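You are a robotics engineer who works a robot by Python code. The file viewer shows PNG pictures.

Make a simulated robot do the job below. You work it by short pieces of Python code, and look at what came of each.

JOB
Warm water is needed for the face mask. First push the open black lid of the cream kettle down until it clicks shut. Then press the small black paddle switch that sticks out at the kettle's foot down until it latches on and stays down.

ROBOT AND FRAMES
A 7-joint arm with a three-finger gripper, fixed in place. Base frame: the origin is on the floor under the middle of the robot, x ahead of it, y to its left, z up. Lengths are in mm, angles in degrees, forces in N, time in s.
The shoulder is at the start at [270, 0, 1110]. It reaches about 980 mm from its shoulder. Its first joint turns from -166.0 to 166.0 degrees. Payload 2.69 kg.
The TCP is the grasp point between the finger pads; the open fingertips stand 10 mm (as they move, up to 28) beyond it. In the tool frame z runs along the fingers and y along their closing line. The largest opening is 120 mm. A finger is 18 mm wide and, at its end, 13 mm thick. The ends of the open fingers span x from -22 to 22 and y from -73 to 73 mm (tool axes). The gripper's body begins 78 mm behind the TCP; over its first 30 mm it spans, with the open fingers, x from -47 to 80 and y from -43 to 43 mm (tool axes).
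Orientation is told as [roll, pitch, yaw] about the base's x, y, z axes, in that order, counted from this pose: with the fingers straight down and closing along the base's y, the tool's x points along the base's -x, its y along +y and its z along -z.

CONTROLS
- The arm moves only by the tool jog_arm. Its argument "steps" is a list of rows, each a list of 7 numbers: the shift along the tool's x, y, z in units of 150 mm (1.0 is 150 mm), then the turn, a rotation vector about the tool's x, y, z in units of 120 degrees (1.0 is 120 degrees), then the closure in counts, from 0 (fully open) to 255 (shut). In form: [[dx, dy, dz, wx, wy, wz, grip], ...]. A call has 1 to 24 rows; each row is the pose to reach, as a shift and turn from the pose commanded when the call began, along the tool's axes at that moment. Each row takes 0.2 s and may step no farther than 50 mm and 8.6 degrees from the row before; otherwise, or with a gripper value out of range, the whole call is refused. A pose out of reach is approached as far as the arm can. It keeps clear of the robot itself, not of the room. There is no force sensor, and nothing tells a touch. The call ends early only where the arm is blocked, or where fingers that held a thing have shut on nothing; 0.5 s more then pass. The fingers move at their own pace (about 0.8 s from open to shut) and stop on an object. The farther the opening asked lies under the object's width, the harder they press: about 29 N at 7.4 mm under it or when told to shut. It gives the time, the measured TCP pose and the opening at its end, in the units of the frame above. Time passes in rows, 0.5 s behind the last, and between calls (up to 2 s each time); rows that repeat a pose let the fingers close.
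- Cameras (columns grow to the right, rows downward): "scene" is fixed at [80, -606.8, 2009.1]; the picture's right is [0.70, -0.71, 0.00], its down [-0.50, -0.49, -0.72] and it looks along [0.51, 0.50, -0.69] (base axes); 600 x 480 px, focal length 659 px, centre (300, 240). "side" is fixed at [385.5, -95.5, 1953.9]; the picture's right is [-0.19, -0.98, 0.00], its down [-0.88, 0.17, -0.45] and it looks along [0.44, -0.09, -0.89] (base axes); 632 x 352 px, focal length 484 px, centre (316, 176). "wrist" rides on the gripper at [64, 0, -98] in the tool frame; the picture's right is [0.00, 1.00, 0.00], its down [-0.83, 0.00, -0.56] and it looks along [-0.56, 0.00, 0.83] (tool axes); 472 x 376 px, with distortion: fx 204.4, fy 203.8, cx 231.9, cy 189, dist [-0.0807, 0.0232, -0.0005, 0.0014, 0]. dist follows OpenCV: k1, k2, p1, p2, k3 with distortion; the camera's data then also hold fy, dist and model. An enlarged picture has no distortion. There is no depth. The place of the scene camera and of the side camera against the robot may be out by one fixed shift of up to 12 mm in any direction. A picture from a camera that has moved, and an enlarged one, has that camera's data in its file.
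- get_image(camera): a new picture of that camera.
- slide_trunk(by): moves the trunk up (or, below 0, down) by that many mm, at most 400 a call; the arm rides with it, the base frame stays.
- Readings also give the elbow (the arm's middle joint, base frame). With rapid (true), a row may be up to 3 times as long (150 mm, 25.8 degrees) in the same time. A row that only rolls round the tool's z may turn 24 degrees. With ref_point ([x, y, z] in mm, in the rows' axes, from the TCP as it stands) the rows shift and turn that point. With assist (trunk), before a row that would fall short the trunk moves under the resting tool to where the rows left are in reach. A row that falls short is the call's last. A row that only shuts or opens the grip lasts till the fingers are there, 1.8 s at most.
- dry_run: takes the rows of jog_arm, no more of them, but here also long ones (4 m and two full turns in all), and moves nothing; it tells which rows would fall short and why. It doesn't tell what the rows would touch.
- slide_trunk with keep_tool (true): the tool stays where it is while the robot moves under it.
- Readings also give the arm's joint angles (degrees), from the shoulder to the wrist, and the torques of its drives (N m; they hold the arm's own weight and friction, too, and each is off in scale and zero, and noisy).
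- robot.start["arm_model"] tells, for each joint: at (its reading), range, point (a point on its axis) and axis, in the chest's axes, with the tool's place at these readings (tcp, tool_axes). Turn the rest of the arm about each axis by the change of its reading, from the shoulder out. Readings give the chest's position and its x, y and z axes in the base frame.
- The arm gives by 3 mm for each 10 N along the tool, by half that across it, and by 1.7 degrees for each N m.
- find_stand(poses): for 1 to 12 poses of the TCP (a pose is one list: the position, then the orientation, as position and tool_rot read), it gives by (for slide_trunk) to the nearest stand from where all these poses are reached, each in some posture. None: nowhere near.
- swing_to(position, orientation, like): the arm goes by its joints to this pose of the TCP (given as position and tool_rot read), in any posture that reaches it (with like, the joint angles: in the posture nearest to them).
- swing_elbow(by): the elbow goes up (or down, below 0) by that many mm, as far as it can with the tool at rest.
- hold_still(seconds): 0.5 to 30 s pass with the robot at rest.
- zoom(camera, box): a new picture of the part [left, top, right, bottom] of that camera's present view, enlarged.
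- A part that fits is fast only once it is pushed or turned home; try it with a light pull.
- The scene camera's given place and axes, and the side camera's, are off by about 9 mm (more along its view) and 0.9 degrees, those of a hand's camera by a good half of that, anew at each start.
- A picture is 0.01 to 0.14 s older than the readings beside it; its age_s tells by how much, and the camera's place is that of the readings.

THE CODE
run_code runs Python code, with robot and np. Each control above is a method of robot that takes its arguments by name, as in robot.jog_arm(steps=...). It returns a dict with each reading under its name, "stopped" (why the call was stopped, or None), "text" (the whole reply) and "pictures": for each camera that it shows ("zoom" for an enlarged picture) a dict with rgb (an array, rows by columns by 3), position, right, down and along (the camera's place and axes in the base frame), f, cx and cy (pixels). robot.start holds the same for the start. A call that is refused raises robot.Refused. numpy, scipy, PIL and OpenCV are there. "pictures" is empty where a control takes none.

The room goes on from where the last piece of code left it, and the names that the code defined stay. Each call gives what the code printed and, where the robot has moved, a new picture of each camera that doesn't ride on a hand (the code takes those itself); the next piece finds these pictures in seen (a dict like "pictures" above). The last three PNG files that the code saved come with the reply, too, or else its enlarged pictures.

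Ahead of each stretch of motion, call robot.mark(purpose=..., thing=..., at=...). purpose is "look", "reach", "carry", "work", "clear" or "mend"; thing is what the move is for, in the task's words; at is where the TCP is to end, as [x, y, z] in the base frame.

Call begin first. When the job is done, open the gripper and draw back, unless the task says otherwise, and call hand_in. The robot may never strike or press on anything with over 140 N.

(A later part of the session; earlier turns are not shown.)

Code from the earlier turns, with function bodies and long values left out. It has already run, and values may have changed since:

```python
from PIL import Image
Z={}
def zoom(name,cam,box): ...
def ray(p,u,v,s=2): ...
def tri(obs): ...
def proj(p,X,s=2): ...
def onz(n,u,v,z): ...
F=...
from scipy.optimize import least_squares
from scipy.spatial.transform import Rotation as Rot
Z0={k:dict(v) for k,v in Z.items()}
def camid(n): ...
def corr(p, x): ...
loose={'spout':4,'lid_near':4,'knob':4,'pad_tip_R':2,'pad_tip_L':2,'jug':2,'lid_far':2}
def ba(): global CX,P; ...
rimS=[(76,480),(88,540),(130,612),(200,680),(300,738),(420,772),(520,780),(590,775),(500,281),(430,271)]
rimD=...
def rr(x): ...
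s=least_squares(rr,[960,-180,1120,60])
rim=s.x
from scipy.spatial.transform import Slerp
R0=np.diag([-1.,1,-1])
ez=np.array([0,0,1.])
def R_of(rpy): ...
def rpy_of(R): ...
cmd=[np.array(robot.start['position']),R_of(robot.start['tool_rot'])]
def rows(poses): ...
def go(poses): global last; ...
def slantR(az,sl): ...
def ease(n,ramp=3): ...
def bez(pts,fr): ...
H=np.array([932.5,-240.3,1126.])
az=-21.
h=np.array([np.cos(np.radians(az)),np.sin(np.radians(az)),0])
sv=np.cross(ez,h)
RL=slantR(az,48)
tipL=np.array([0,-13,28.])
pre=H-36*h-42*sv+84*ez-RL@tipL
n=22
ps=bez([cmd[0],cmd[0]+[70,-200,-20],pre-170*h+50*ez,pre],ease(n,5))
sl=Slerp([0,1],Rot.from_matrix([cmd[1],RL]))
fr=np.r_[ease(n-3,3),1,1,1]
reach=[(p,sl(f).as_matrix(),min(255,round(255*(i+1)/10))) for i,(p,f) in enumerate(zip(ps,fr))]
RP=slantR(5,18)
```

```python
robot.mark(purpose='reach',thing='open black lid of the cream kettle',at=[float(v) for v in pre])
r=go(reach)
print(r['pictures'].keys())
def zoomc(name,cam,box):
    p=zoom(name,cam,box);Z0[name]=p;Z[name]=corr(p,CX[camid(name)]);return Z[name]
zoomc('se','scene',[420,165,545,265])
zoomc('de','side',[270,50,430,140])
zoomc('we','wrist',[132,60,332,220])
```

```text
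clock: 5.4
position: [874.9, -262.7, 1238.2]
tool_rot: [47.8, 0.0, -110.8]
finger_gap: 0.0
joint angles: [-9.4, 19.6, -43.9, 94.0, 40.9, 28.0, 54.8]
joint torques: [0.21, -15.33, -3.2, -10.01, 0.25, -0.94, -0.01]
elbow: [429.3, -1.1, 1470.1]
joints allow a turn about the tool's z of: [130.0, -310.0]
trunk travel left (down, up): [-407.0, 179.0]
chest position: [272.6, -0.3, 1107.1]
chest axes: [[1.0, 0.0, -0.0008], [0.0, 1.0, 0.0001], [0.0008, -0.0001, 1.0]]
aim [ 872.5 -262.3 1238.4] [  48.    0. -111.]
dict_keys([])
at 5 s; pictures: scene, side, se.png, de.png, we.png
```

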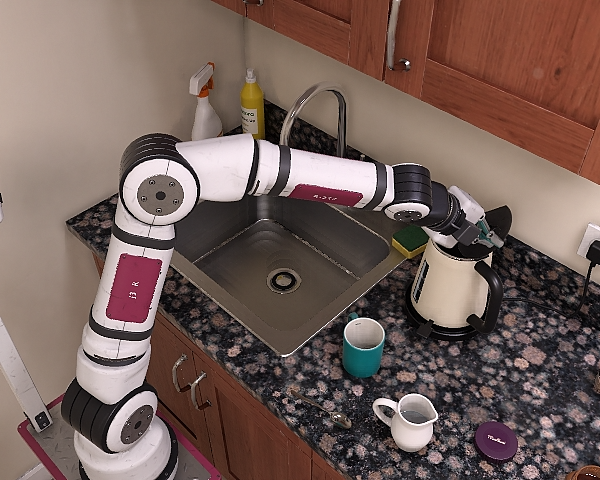

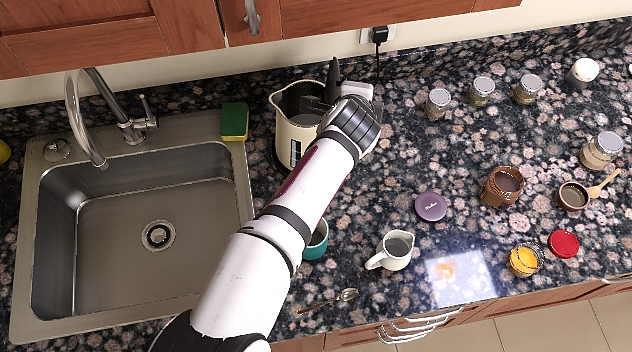

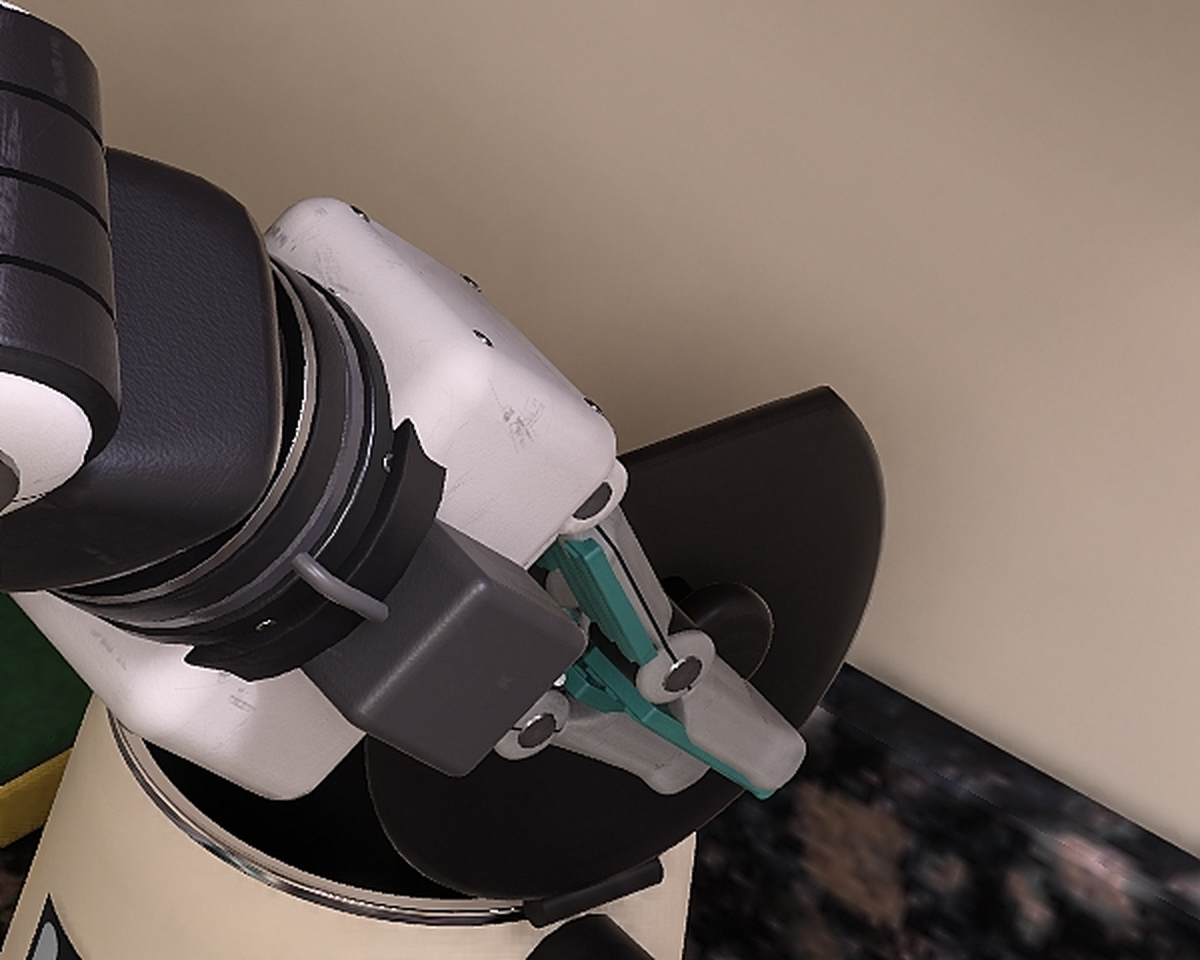

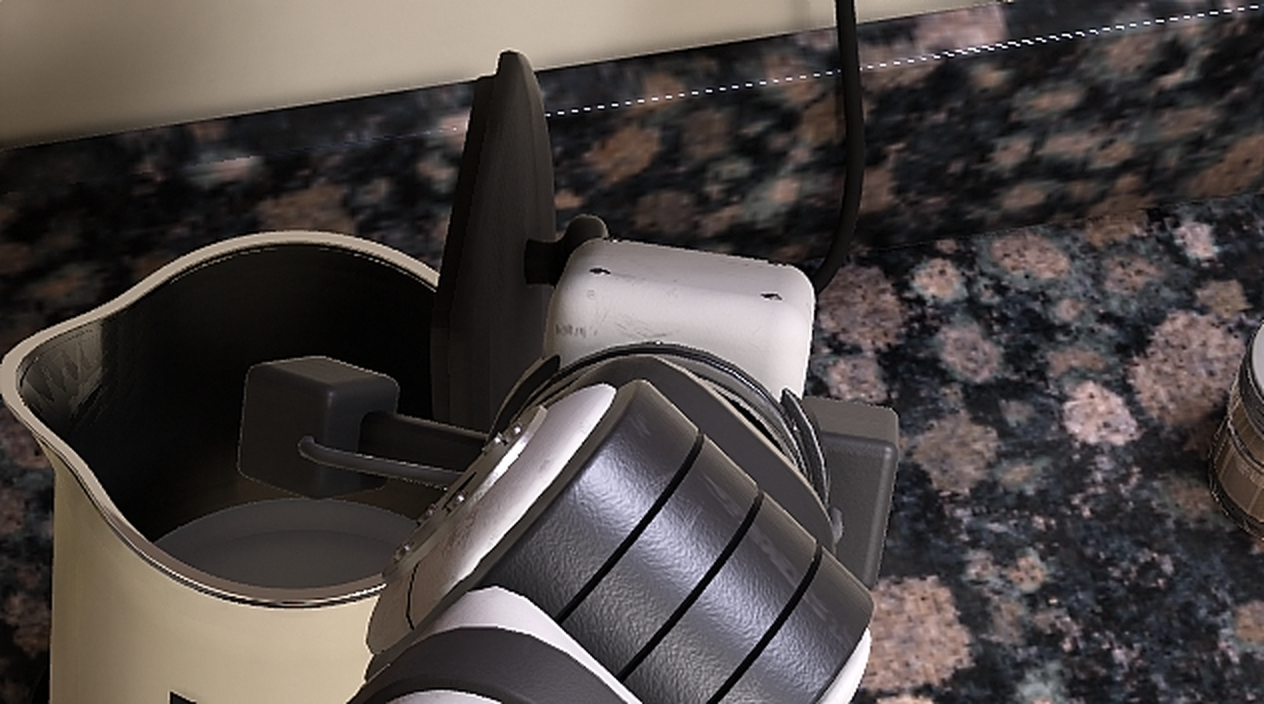

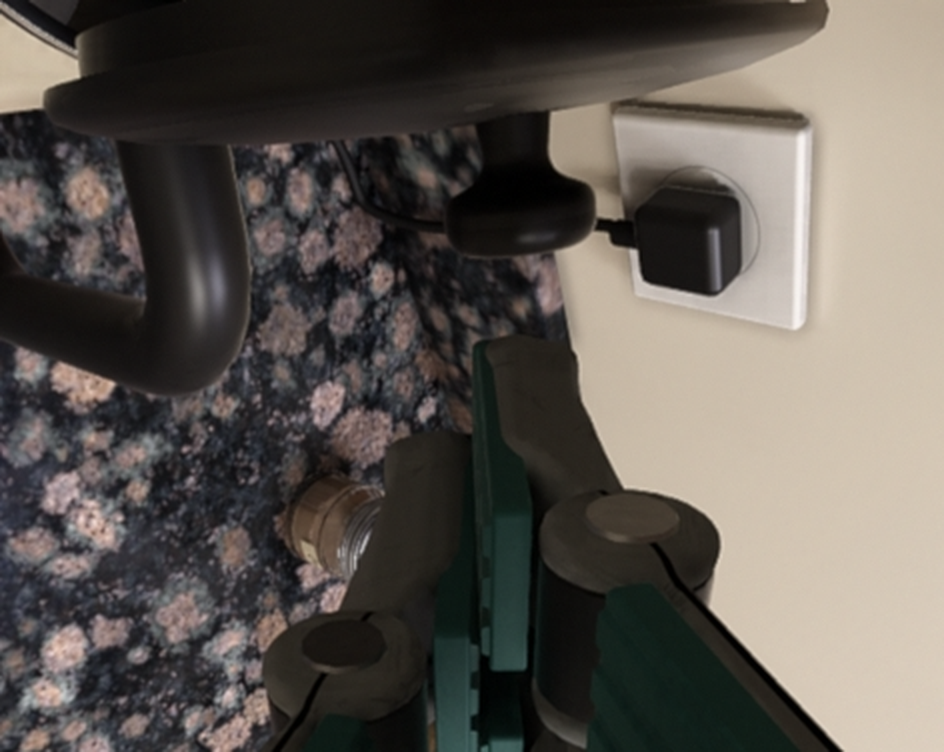

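```python
from PIL import ImageDraw
zoomc('wf','wrist',[60,0,340,200])
def cur(): return np.array(last['position']),R_of(last['tool_rot'])
def tips(p,R,zt=28):
    out=[]
    for x0,x1,y0,y1 in((-9,9,-13,0),(4,22,0,13),(-22,-4,0,13)):
        out.append(np.array([p+R@np.array([x,y,zt]) for x,y in((x0,y0),(x1,y0),(x1,y1),(x0,y1),(x0,y0))]))
    return out
def overlay(n,lines,pts=(),gam=.7):
    a=(255*(Z[n]['rgb']/255.)**gam).astype(np.uint8)
    im=Image.fromarray(a);im=im.resize((im.width*2,im.height*2),Image.LANCZOS);d=ImageDraw.Draw(im)
    for L in lines: d.line([tuple(q) for q in proj(Z[n],L)],fill=(255,255,0),width=1)
    for X in pts:
        u,v=proj(Z[n],X);d.ellipse([u-3,v-3,u+3,v+3],fill=(255,0,0))
    im.save(n+'_o.png')
t=np.linspace(0,2*np.pi,80)
rimc=np.stack([rim[0]+rim[3]*np.cos(t),rim[1]+rim[3]*np.sin(t),rim[2]+0*t],1)
for n in('se','we','wf'): overlay(n,tips(*cur())+[rimc],[P['lid_far'],P['lid_near'],P['knob'],H])
```

```text
at 5 s; pictures: se_o.png, we_o.png, wf_o.png
```

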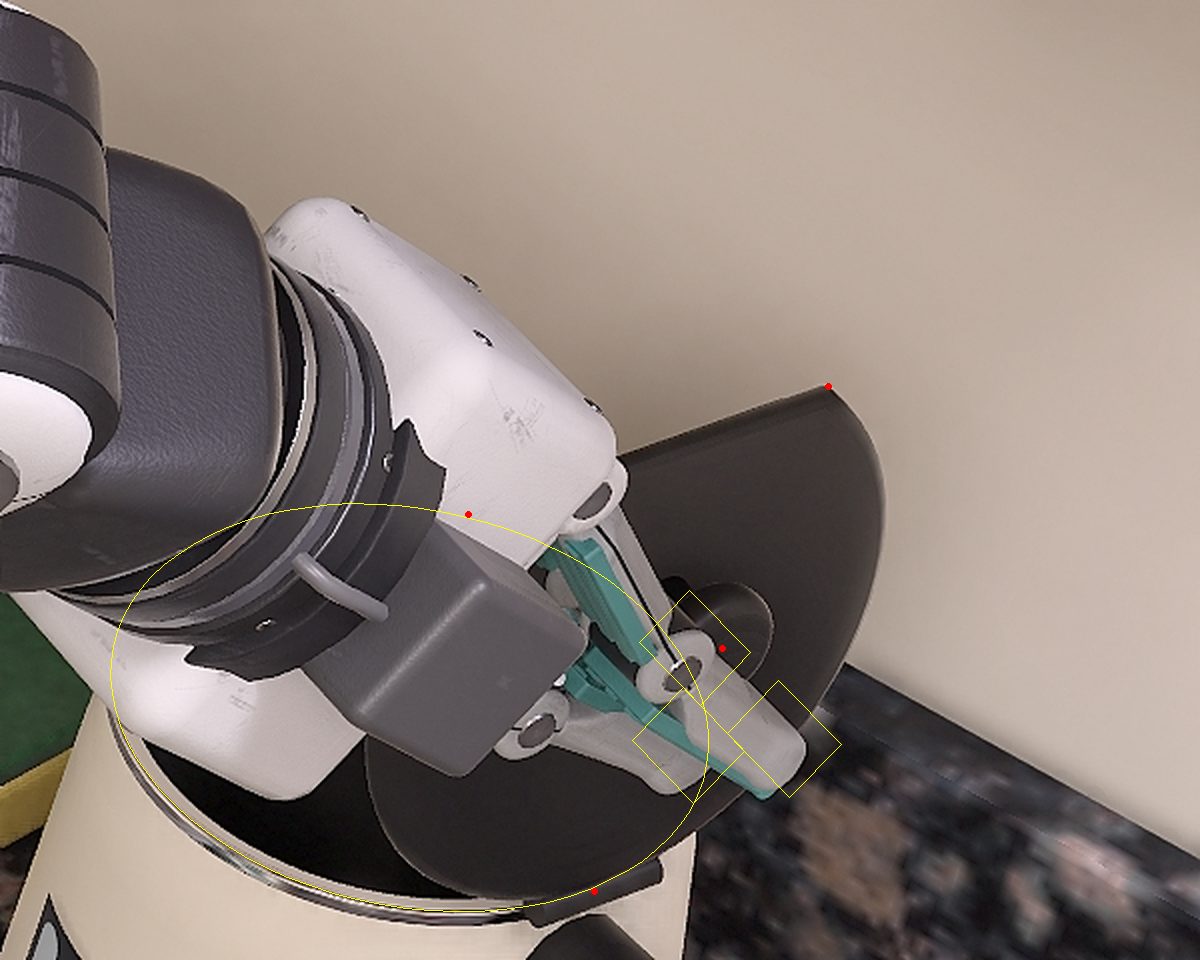

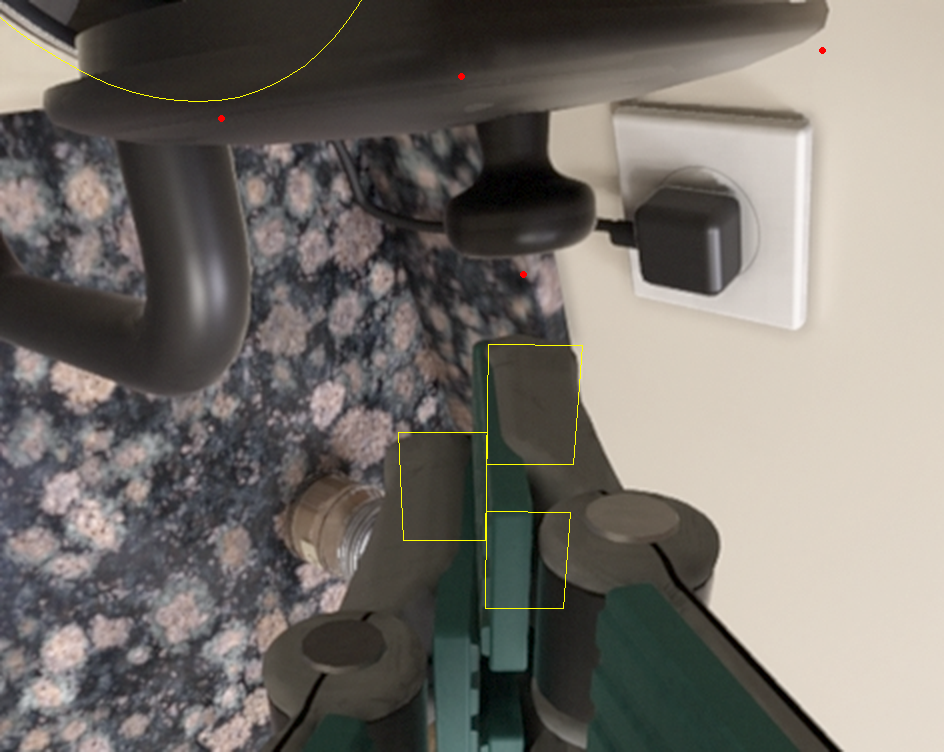

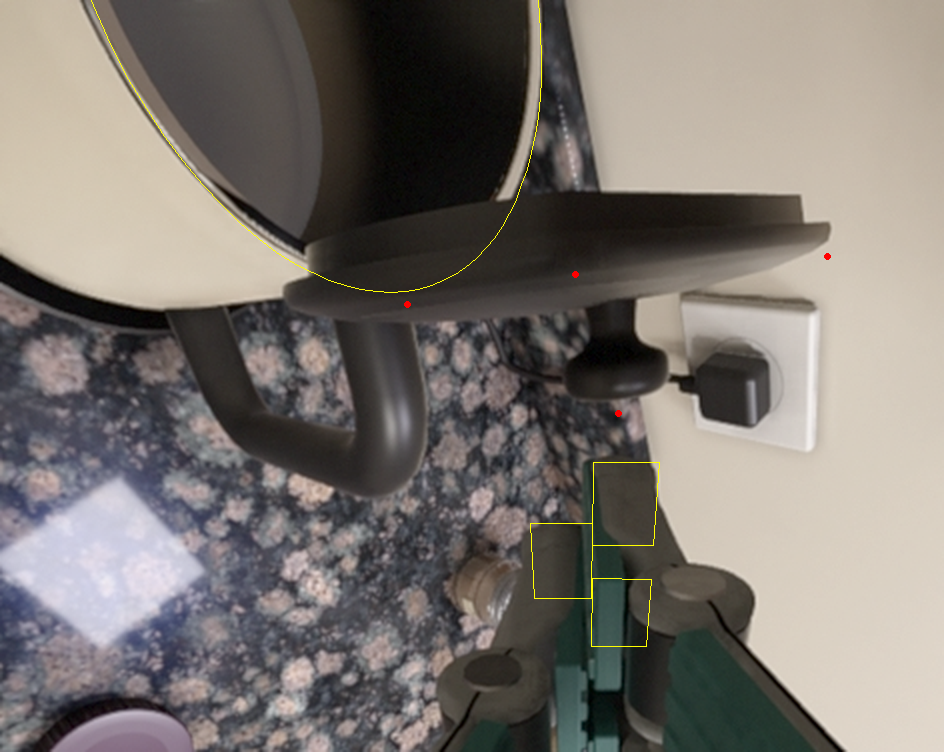

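```python
F['knobc']=[('sa',830,443),('da',857,280),('we',520,217)]
F['lid_far']=[('sa',975,124),('da',772,55),('wf',830,225)]
F.pop('knob');loose.update(knobc=1.5)
rimW=[(92,0),(130,75),(180,152),(240,215),(300,255),(540,20),(540,90),(530,150),(516,192)]
RIM=[('sa',rimS),('da',rimD),('wf',rimW)]
p1,R1=cur()
FING=[('se',765,798,p1,R1,[-21.5,0,0]),('we',474,341,p1,R1,[21.5,0,0]),('we',472,433,p1,R1,[8.7,0,0])]
def ba2(show=None):
    global CX,P,rim,fo
    names=list(F)
    x0=np.concatenate([CX.ravel(),rim,[0,27.5]]+[tri(F[k])[0] for k in names])
    def res(x):
        c=x[:18].reshape(3,6);r=[];rm=x[18:22];fo=x[22:24]
        for i in range(3):
            s=1 if i<2 else .55
            r+=list(c[i,:3]/(np.array([7,7,10]) if i<2 else np.array([2.5,2.5,4])))+list(c[i,3:]/(.55*s))
        r+=[fo[0]/.7,(fo[1]-27.5)/.7]
        for n in Z0: Z[n]=corr(Z0[n],c[camid(n)])
        X=dict(zip(names,x[24:].reshape(-1,3)))
        for k in names:
            for n,u,v in F[k]: r+=list((proj(Z[n],X[k])-[u,v])/(2*loose.get(k,1)))
        zs=[X[k][2] for k in names if k[0]=='c' and k[1:].isdigit()]
        r+=list((np.array(zs)-np.mean(zs))/0.5)
        r+=[(np.linalg.norm(onz(n,u,v,rm[2])[:2]-rm[:2])-rm[3])/.7 for n,L in RIM for u,v in L]
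        for n,u,v,p,R,q in FING: r+=list((proj(Z[n],p+R@(np.array(q)+[0,*fo]))-[u,v])/4)
        return np.array(r)
    s=least_squares(res,x0,loss='soft_l1',max_nfev=60);res(s.x)
    CX=s.x[:18].reshape(3,6);rim=s.x[18:22];fo=s.x[22:24];P=dict(zip(names,s.x[24:].reshape(-1,3)))
    print(np.round(CX,2).tolist(),rim,fo,s.fun[-2*len(FING):])
    for k in (show or names): print(k,P[k],tri(F[k])[1])
ba2()
ha,hb=onz('sa',603,782,rim[2]+2),onz('sa',762,726,rim[2]+2);print(ha,hb)
Hn=(ha+hb)/2
for k in('lid_far','lid_near','knobc','spout'): print(k,np.array([h,sv,ez])@(P[k]-Hn))
print(np.array([h,sv,ez])@(rim[:3]-Hn))
print('tip',np.array([h,sv,ez])@(p1+R1@tipL-Hn))
```

```text
[[0.89, -3.79, -1.36, -0.19, -0.21, -0.02], [-3.54, 0.44, -8.64, -0.62, -0.01, -0.42], [1.57, -0.24, 7.37, -0.22, -0.27, 0.1]] [ 958.7 -183.6 1121.3   59.5] [-0.4 27.4] [ 0.3 -0.1 -0.1  0.1  0.3 -0.3]
gaugeBR [ 885.3 -154.1  960.8] [0.3 0.5 0.7]
gaugeBL [ 899.8 -131.2  960.5] [0.3 0.4 0.2]
pad_root_R [ 881.7 -202.   949.7] [0.4 0.3 0.3]
pad_root_L [ 880.9 -191.7  948.5] [0.9 0.3 1.2]
pad_tip_R [ 837.3 -216.1  947.5] [0.2 1.  1.1]
pad_tip_L [ 832.2 -193.5  948.7] [0.7 0.5 0.2]
pad_in_R [ 863.2 -212.5  950. ] [0. 0.]
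pad_in_L [ 859.7 -188.1  949.1] [0.3 0.3]
spout [ 983.4 -106.8 1121.3] [0.5 0.5 0.9]
lid_far [ 981.5 -241.2 1226.8] [0.2 0.3 0.5]
lid_near [ 903.6 -213.5 1227.2] [0.7 0.7]
gaugeTR [ 897.5 -158.7 1069.3] [0. 0.]
gaugeTL [ 909.  -139.  1070.3] [0.2 0.2]
drain [873.3 236.2 742.1] [0.1 0.6 0.6]
cap [ 756.4 -436.2  926.8] [0.3 0.1 0.2]
spoon_tip [576.1 -91.9 909.9] [0.7 1.2 0.7]
spoon_neck [ 588.9 -183.7  922.4] [0.6 0.6 0.4]
mug [ 722.7 -146.  1004.3] [0. 0.]
jug [ 657.7 -317.5 1007.4] [0.6 0.9 1.4]
c1 [ 669.2 -181.9  908.7] [0.6 0.7 0.3]
c2 [ 760.4 -230.6  908.8] [0.4 0.4]
c3 [591.5 -39.  908.7] [0.5 0.5 0.5]
c4 [ 878.9 -261.3  908.8] [0.1 0.1]
cab1 [ 823.   -61.1 1470.1] [0.1 0.1]
cab2 [ 822.6 -131.4 1470.3] [0. 0.]
knobc [ 933.5 -252.8 1200.8] [0.2 0.1 0.1]
[ 923.6 -236.1 1123.3] [ 951.4 -247.  1123.3]
lid_far [ 40.9  16.1 103.5]
lid_near [-41.7  14.1 103.8]
knobc [  0.3 -11.9  77.5]
spout [ -5.5 142.3  -2. ]
[-1.  61.7 -2. ]
tip [-38.9 -42.1  86.4]
at 5 s; pictures: none, as the robot has not moved
```

```python
from scipy.interpolate import CubicSpline
H=Hn
cmd[:]=[p1.copy(),R1.copy()];RL=R1.copy()
tipL=np.array([0,-13,27.2])
def spl(pts,fr):
    pts=np.array(pts,float);d=np.r_[0,np.cumsum(np.linalg.norm(np.diff(pts,axis=0),axis=1))]
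    return CubicSpline(d,pts,bc_type='natural')(np.array(fr)*d[-1])
B=np.array([h,sv,ez])
q0=B@(p1+R1@tipL-H)
way=[q0,[-37,-12,81],[-36,20,72],[-36,50,55],[-36,73,33],[-36,83,14],[-36,85,1.5]]
w=np.array([.4,.8,1,1,1,1,1,1,1,1,.9,.7,.5,.35,.2]);fr=np.cumsum(w)/w.sum()
Q=spl(way,fr);print(Q)
push=[(H+q@B-RL@tipL,RL,255) for q in Q]
d=robot.dry_run(steps=rows(push))['text'];print(d)
assert 'every row is in reach' in d
robot.mark(purpose='work',thing='open black lid of the cream kettle',at=[float(v) for v in push[-1][0]])
go(push)
p2,R2=cur();print('tip',B@(p2+R2@tipL-H))
zoomc('sg','scene',[405,185,530,285])
zoomc('wg','wrist',[132,70,332,230])
for n in('sg','wg'): overlay(n,[])
```

```text
[[-39.  -36.7  85.9]
 [-38.  -25.8  83.8]
 [-37.  -12.3  81.1]
 [-36.4   1.3  77.9]
 [-36.1  14.6  74. ]
 [-36.   27.4  68.7]
 [-36.   39.6  62. ]
 [-36.   51.1  54.2]
 [-36.   61.8  45.3]
 [-36.   71.3  35.1]
 [-36.   78.5  24.7]
 [-36.   82.5  15.8]
 [-36.   84.    9.1]
 [-36.   84.7   4.3]
 [-36.   85.    1.5]]
every row is in reach
clock: 8.8
position: [921.0, -145.5, 1154.3]
tool_rot: [47.8, -0.1, -110.8]
finger_gap: 0.0
joint angles: [-22.5, 26.2, -42.9, 100.4, 39.2, 14.4, 67.0]
joint torques: [0.71, -17.82, -3.93, -9.46, 0.14, -1.07, -0.06]
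elbow: [463.0, 51.3, 1448.6]
joints allow a turn about the tool's z of: [130.0, -330.0]
trunk travel left (down, up): [-407.0, 179.0]
chest position: [271.4, 1.0, 1108.6]
chest axes: [[1.0, 0.0, -0.0009], [0.0, 1.0, -0.0001], [0.0009, 0.0001, 1.0]]
aim [ 923.7 -145.3 1152.7] [  47.8    0.  -110.8]
tip [-38.4  83.8   3.1]
at 9 s; pictures: scene, side, wg.png, sg_o.png, wg_o.png
```

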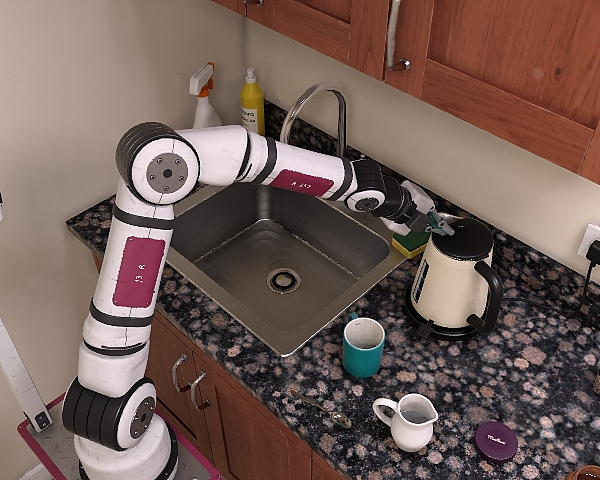

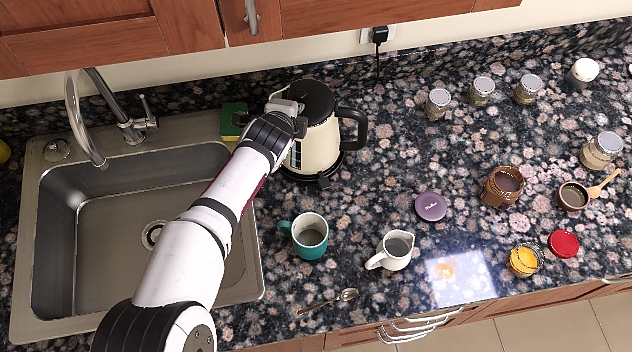

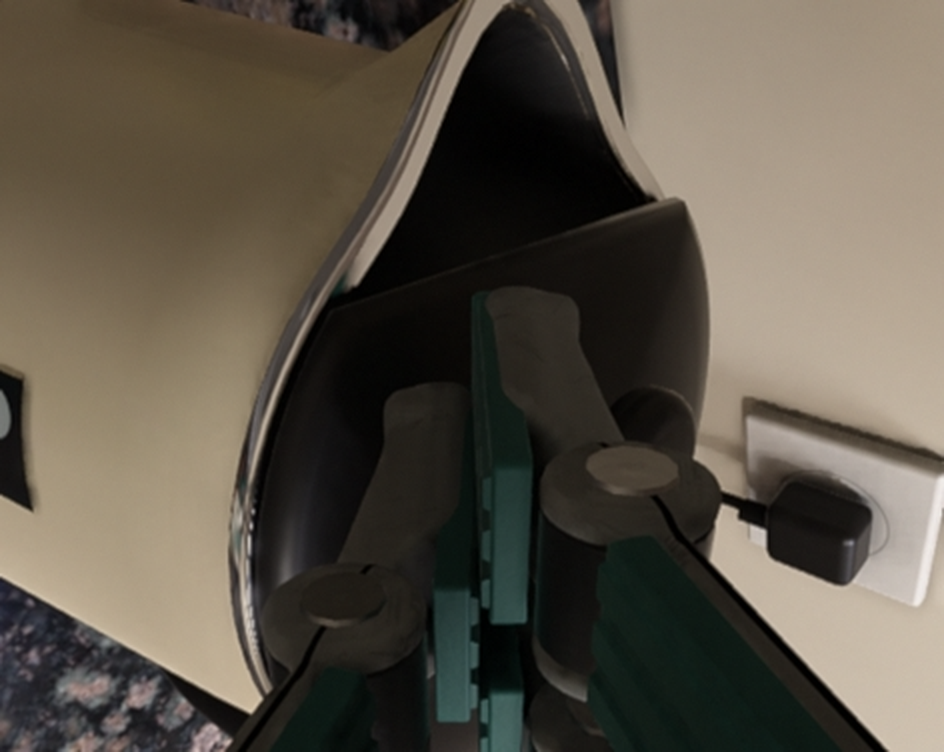

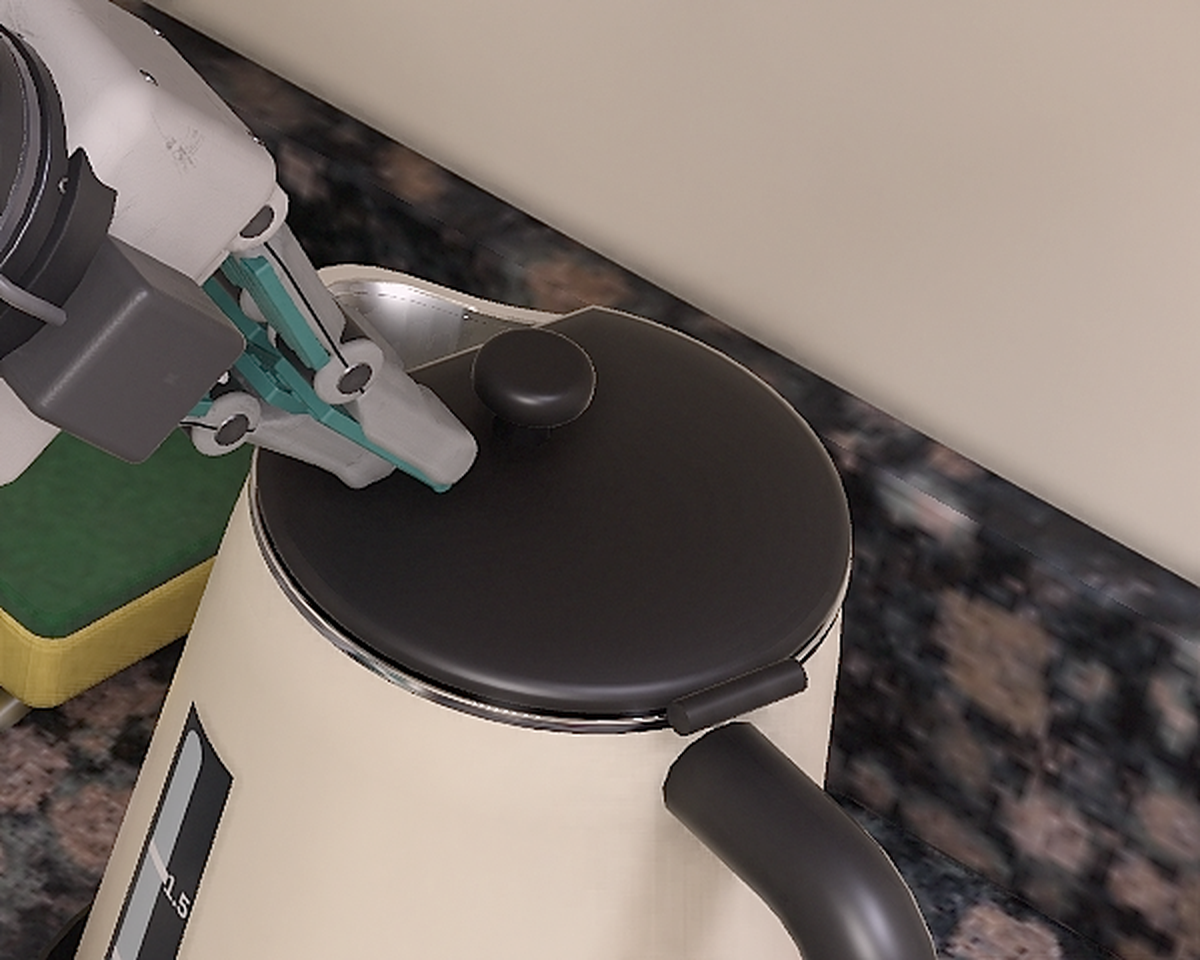

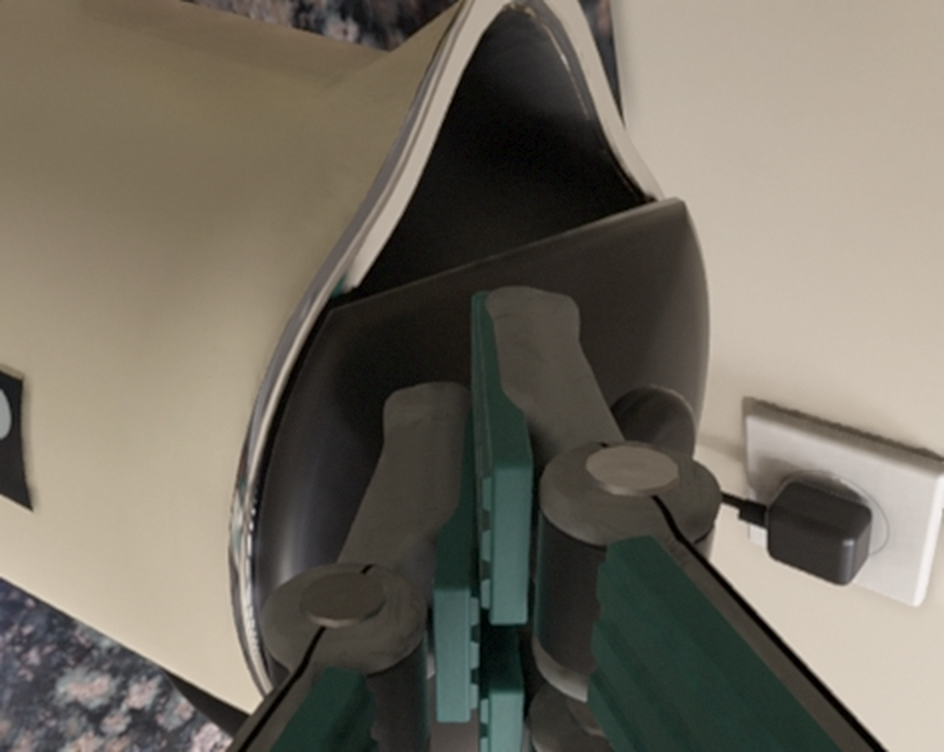

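```python
zoomc('dg','side',[275,65,365,130])
zoomc('wh','wrist',[170,95,290,175])
overlay('wh',[],gam=.55);overlay('dg',[],gam=.6)
for nm,o in(('far',[('sg',596,307),('wg',681,199)]),('knob',[('sg',534,378),('wg',652,428)])):
    X,e=tri(o);q=B@(X-H);print(nm,X,e,q,np.degrees(np.arctan2(q[2],q[1])))
for k in('lid_far','knobc'):
    q=B@(P[k]-H);print(k,np.hypot(q[1],q[2]),np.degrees(np.arctan2(q[2],q[1])))
print(proj(Z['sg'],P['spout']),proj(Z['sg'],P['gaugeTR']),proj(Z['sg'],P['gaugeTL']),proj(Z['sg'],ha))
```

```text
far [1012.1 -157.3 1125.2] [0. 0.] [ 39.5 105.4   1.9] 1.0194254896073403
knob [ 967.9 -169.5 1144.6] [1.9 1.9] [ 2.5 78.2 21.2] 15.18678625869014
lid_far 104.75400742496552 81.15006174670219
knobc 78.40962774260105 98.74876507812561
[313.1 273.3] [234.8 780. ] [191.8 699.9] [674.3 721.5]
at 9 s; pictures: wh.png, wh_o.png, dg_o.png
```

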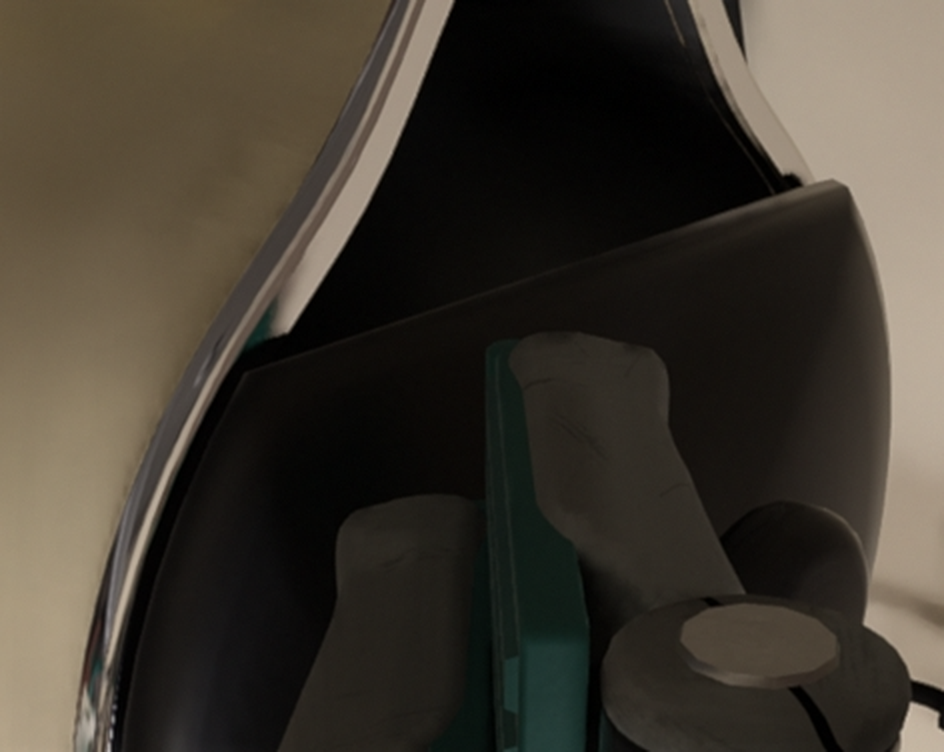

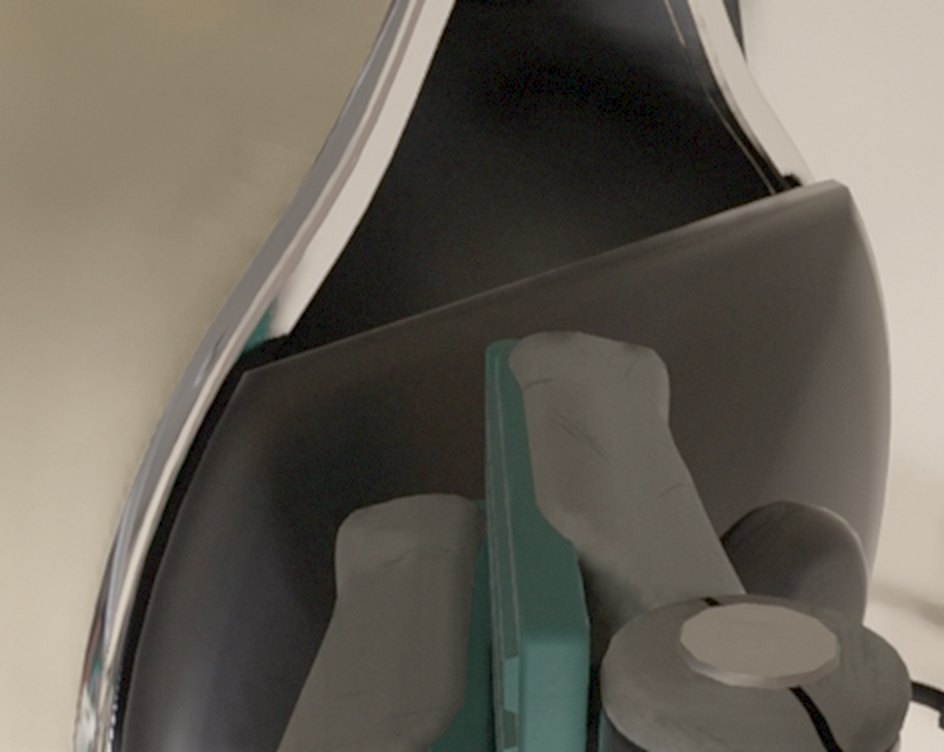

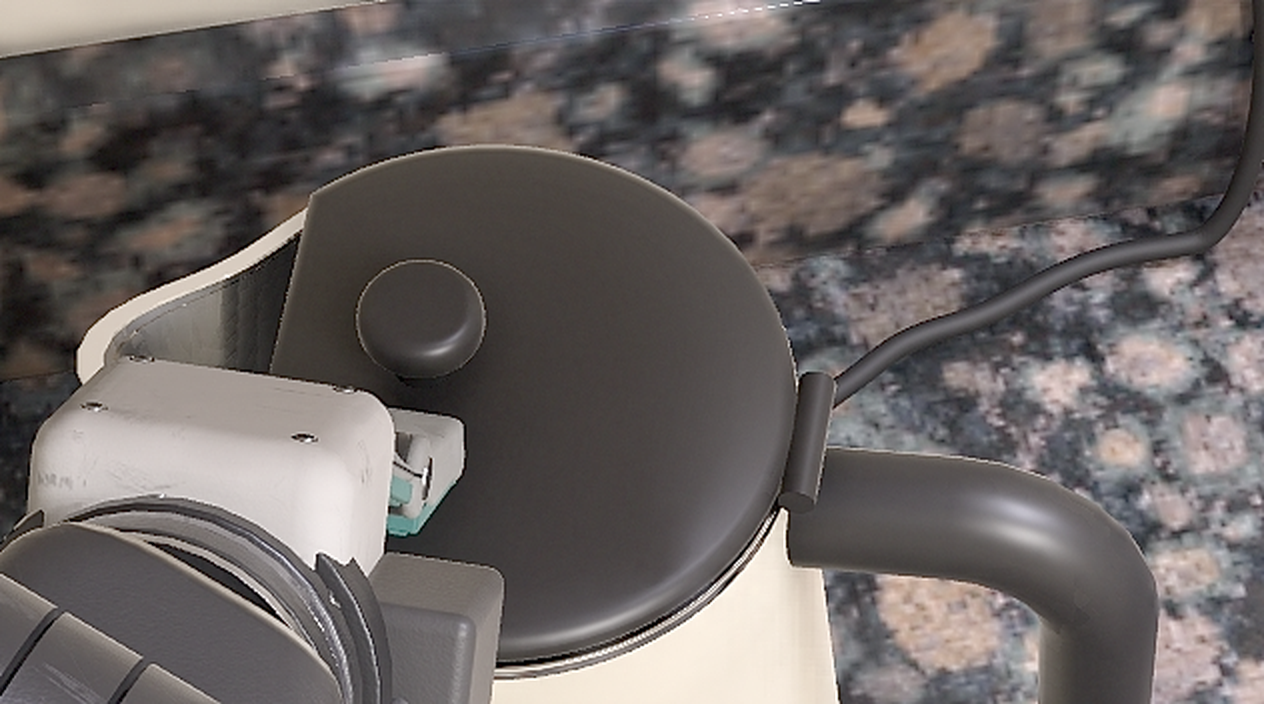

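```python
pc=cmd[0].copy()
robot.mark(purpose='work',thing='black lid of the cream kettle',at=[float(v) for v in pc-3*ez])
go([(pc-1.5*ez,RL,255),(pc-3*ez,RL,255)])
p3,R3=cur();print('tip',B@(p3+R3@tipL-H))
zoomc('si','scene',[405,185,530,285])
zoomc('wi','wrist',[170,95,290,175])
overlay('si',[]);overlay('wi',[],gam=.55)
Image.fromarray(np.clip(128+2*(Z['si']['rgb'].astype(int)-Z['sg']['rgb']),0,255).astype(np.uint8)).resize((1200,960)).save('diff.png')
```

```text
clock: 9.4
position: [922.5, -146.4, 1152.7]
tool_rot: [48.0, -0.2, -110.8]
finger_gap: 0.0
joint angles: [-22.1, 26.1, -42.3, 100.5, 39.4, 14.0, 66.7]
joint torques: [0.78, -15.34, -3.45, -7.03, 0.06, -0.22, -0.02]
elbow: [461.3, 49.8, 1452.2]
joints allow a turn about the tool's z of: [130.0, -330.0]
trunk travel left (down, up): [-407.0, 179.0]
chest position: [271.2, 1.1, 1108.7]
chest axes: [[1.0, 0.0, -0.0008], [0.0, 1.0, -0.0002], [0.0008, 0.0002, 1.0]]
aim [ 923.7 -145.3 1149.7] [  47.8    0.  -110.8]
tip [-36.6  83.4   1.5]
at 9 s; pictures: scene, side, si_o.png, wi_o.png, diff.png
```

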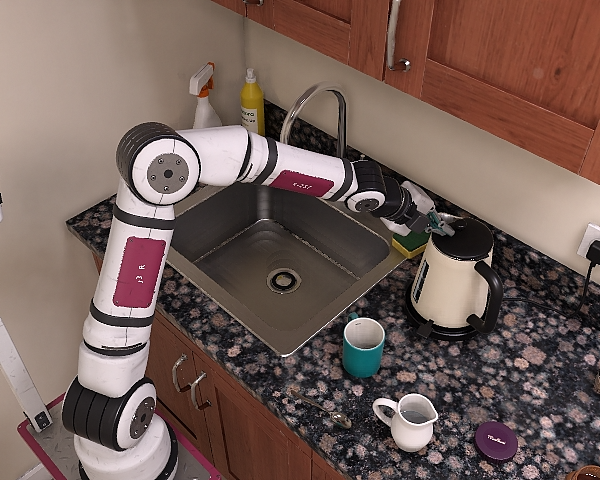

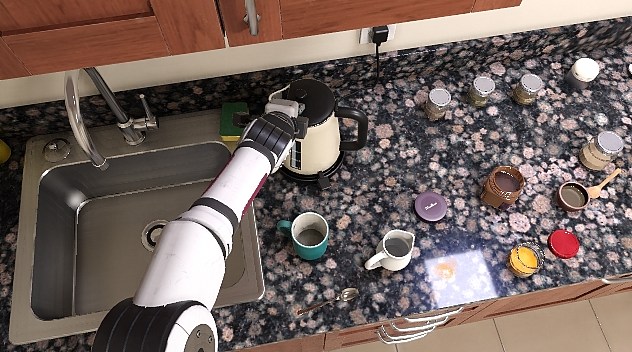

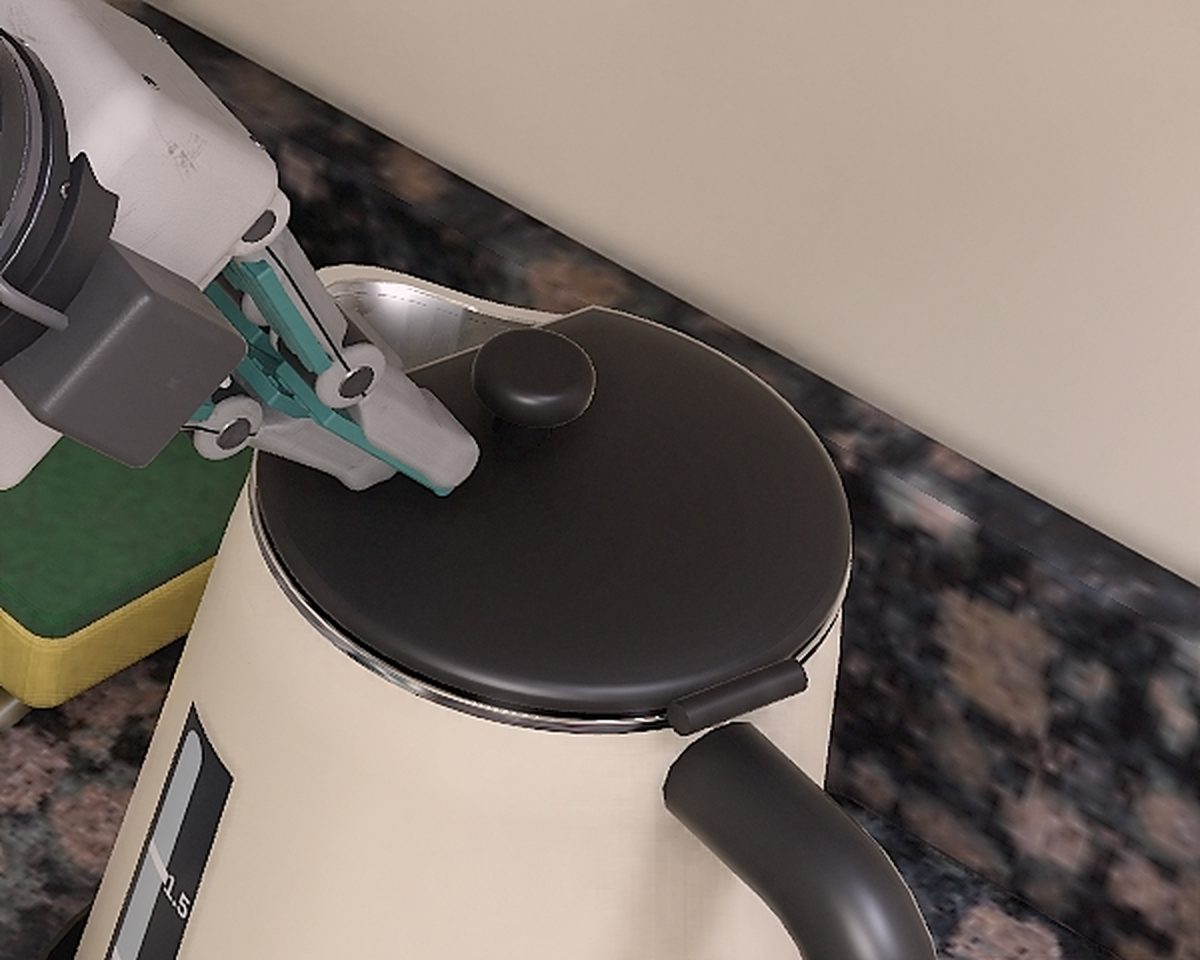

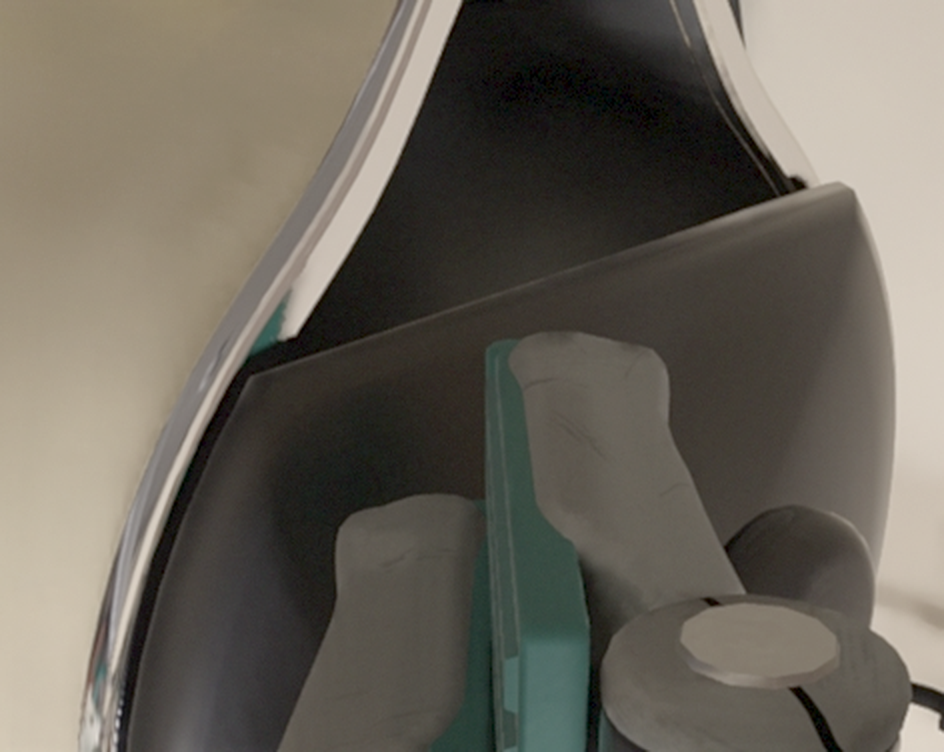

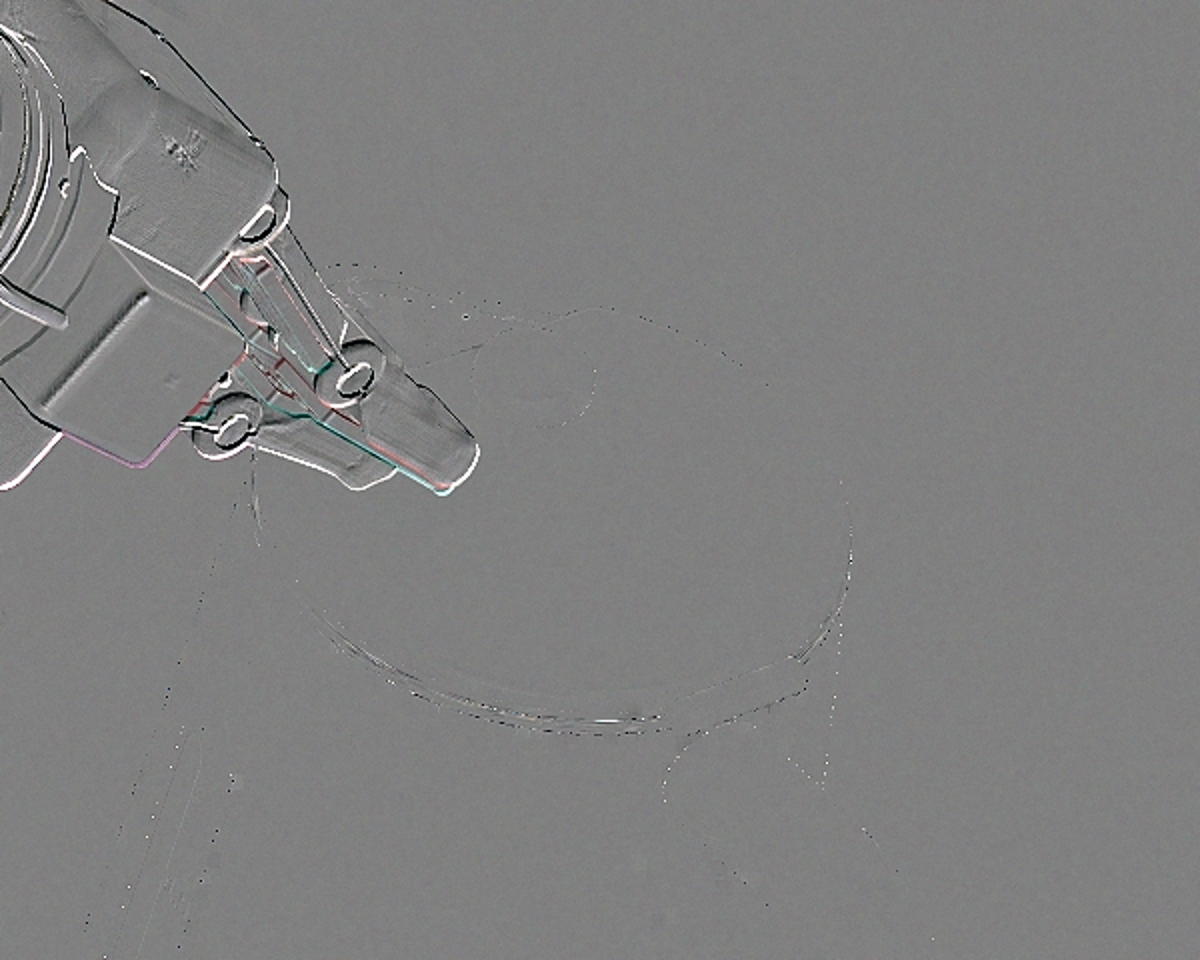

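```python
np.set_printoptions(precision=2,suppress=True)
for nm,o in(('far',[('sg',596,307),('dg',311,194)]),('knob',[('sg',534,378),('dg',421,318)]),('hingeA',[('sg',678,716),('dg',796,503)]),('hingeB',[('sg',798,676),('dg',820,380)]),('hingeC',[('sg',737,697),('dg',807,442)])):
    X,e=tri(o);q=B@(X-H);print(nm,X,e,q,np.degrees(np.arctan2(q[2],q[1])))
zoomc('sj','scene',[426,222,480,265]);overlay('sj',[],gam=.55)
zoomc('wj','wrist',[168,120,228,168]);overlay('wj',[],gam=.5)
zoomc('wk','wrist',[160,165,230,221]);overlay('wk',[],gam=.5)
import os,time
for n in('sj','wj','wk'): Image.open(n+'_o.png').save(n+'_p.png')
```

```text
far [1012.1  -157.15 1124.94] [0.19 0.19] [ 39.39 105.55   1.6 ] 0.8659642937704475
knob [ 963.58 -171.15 1146.18] [0.03 0.03] [-0.89 75.1  22.83] 16.91172414494667
hingeA [ 923.95 -236.25 1124.6 ] [0.17 0.17] [-14.55   0.12   1.25] 84.64453814962722
hingeB [ 951.1  -246.54 1123.6 ] [0.18 0.18] [14.48  0.24  0.25] 47.243449131771
hingeC [ 937.61 -241.21 1123.64] [0.05 0.05] [-0.03  0.38  0.29] 37.556717864026254
at 9 s; pictures: sj_p.png, wj_p.png, wk_p.png
```

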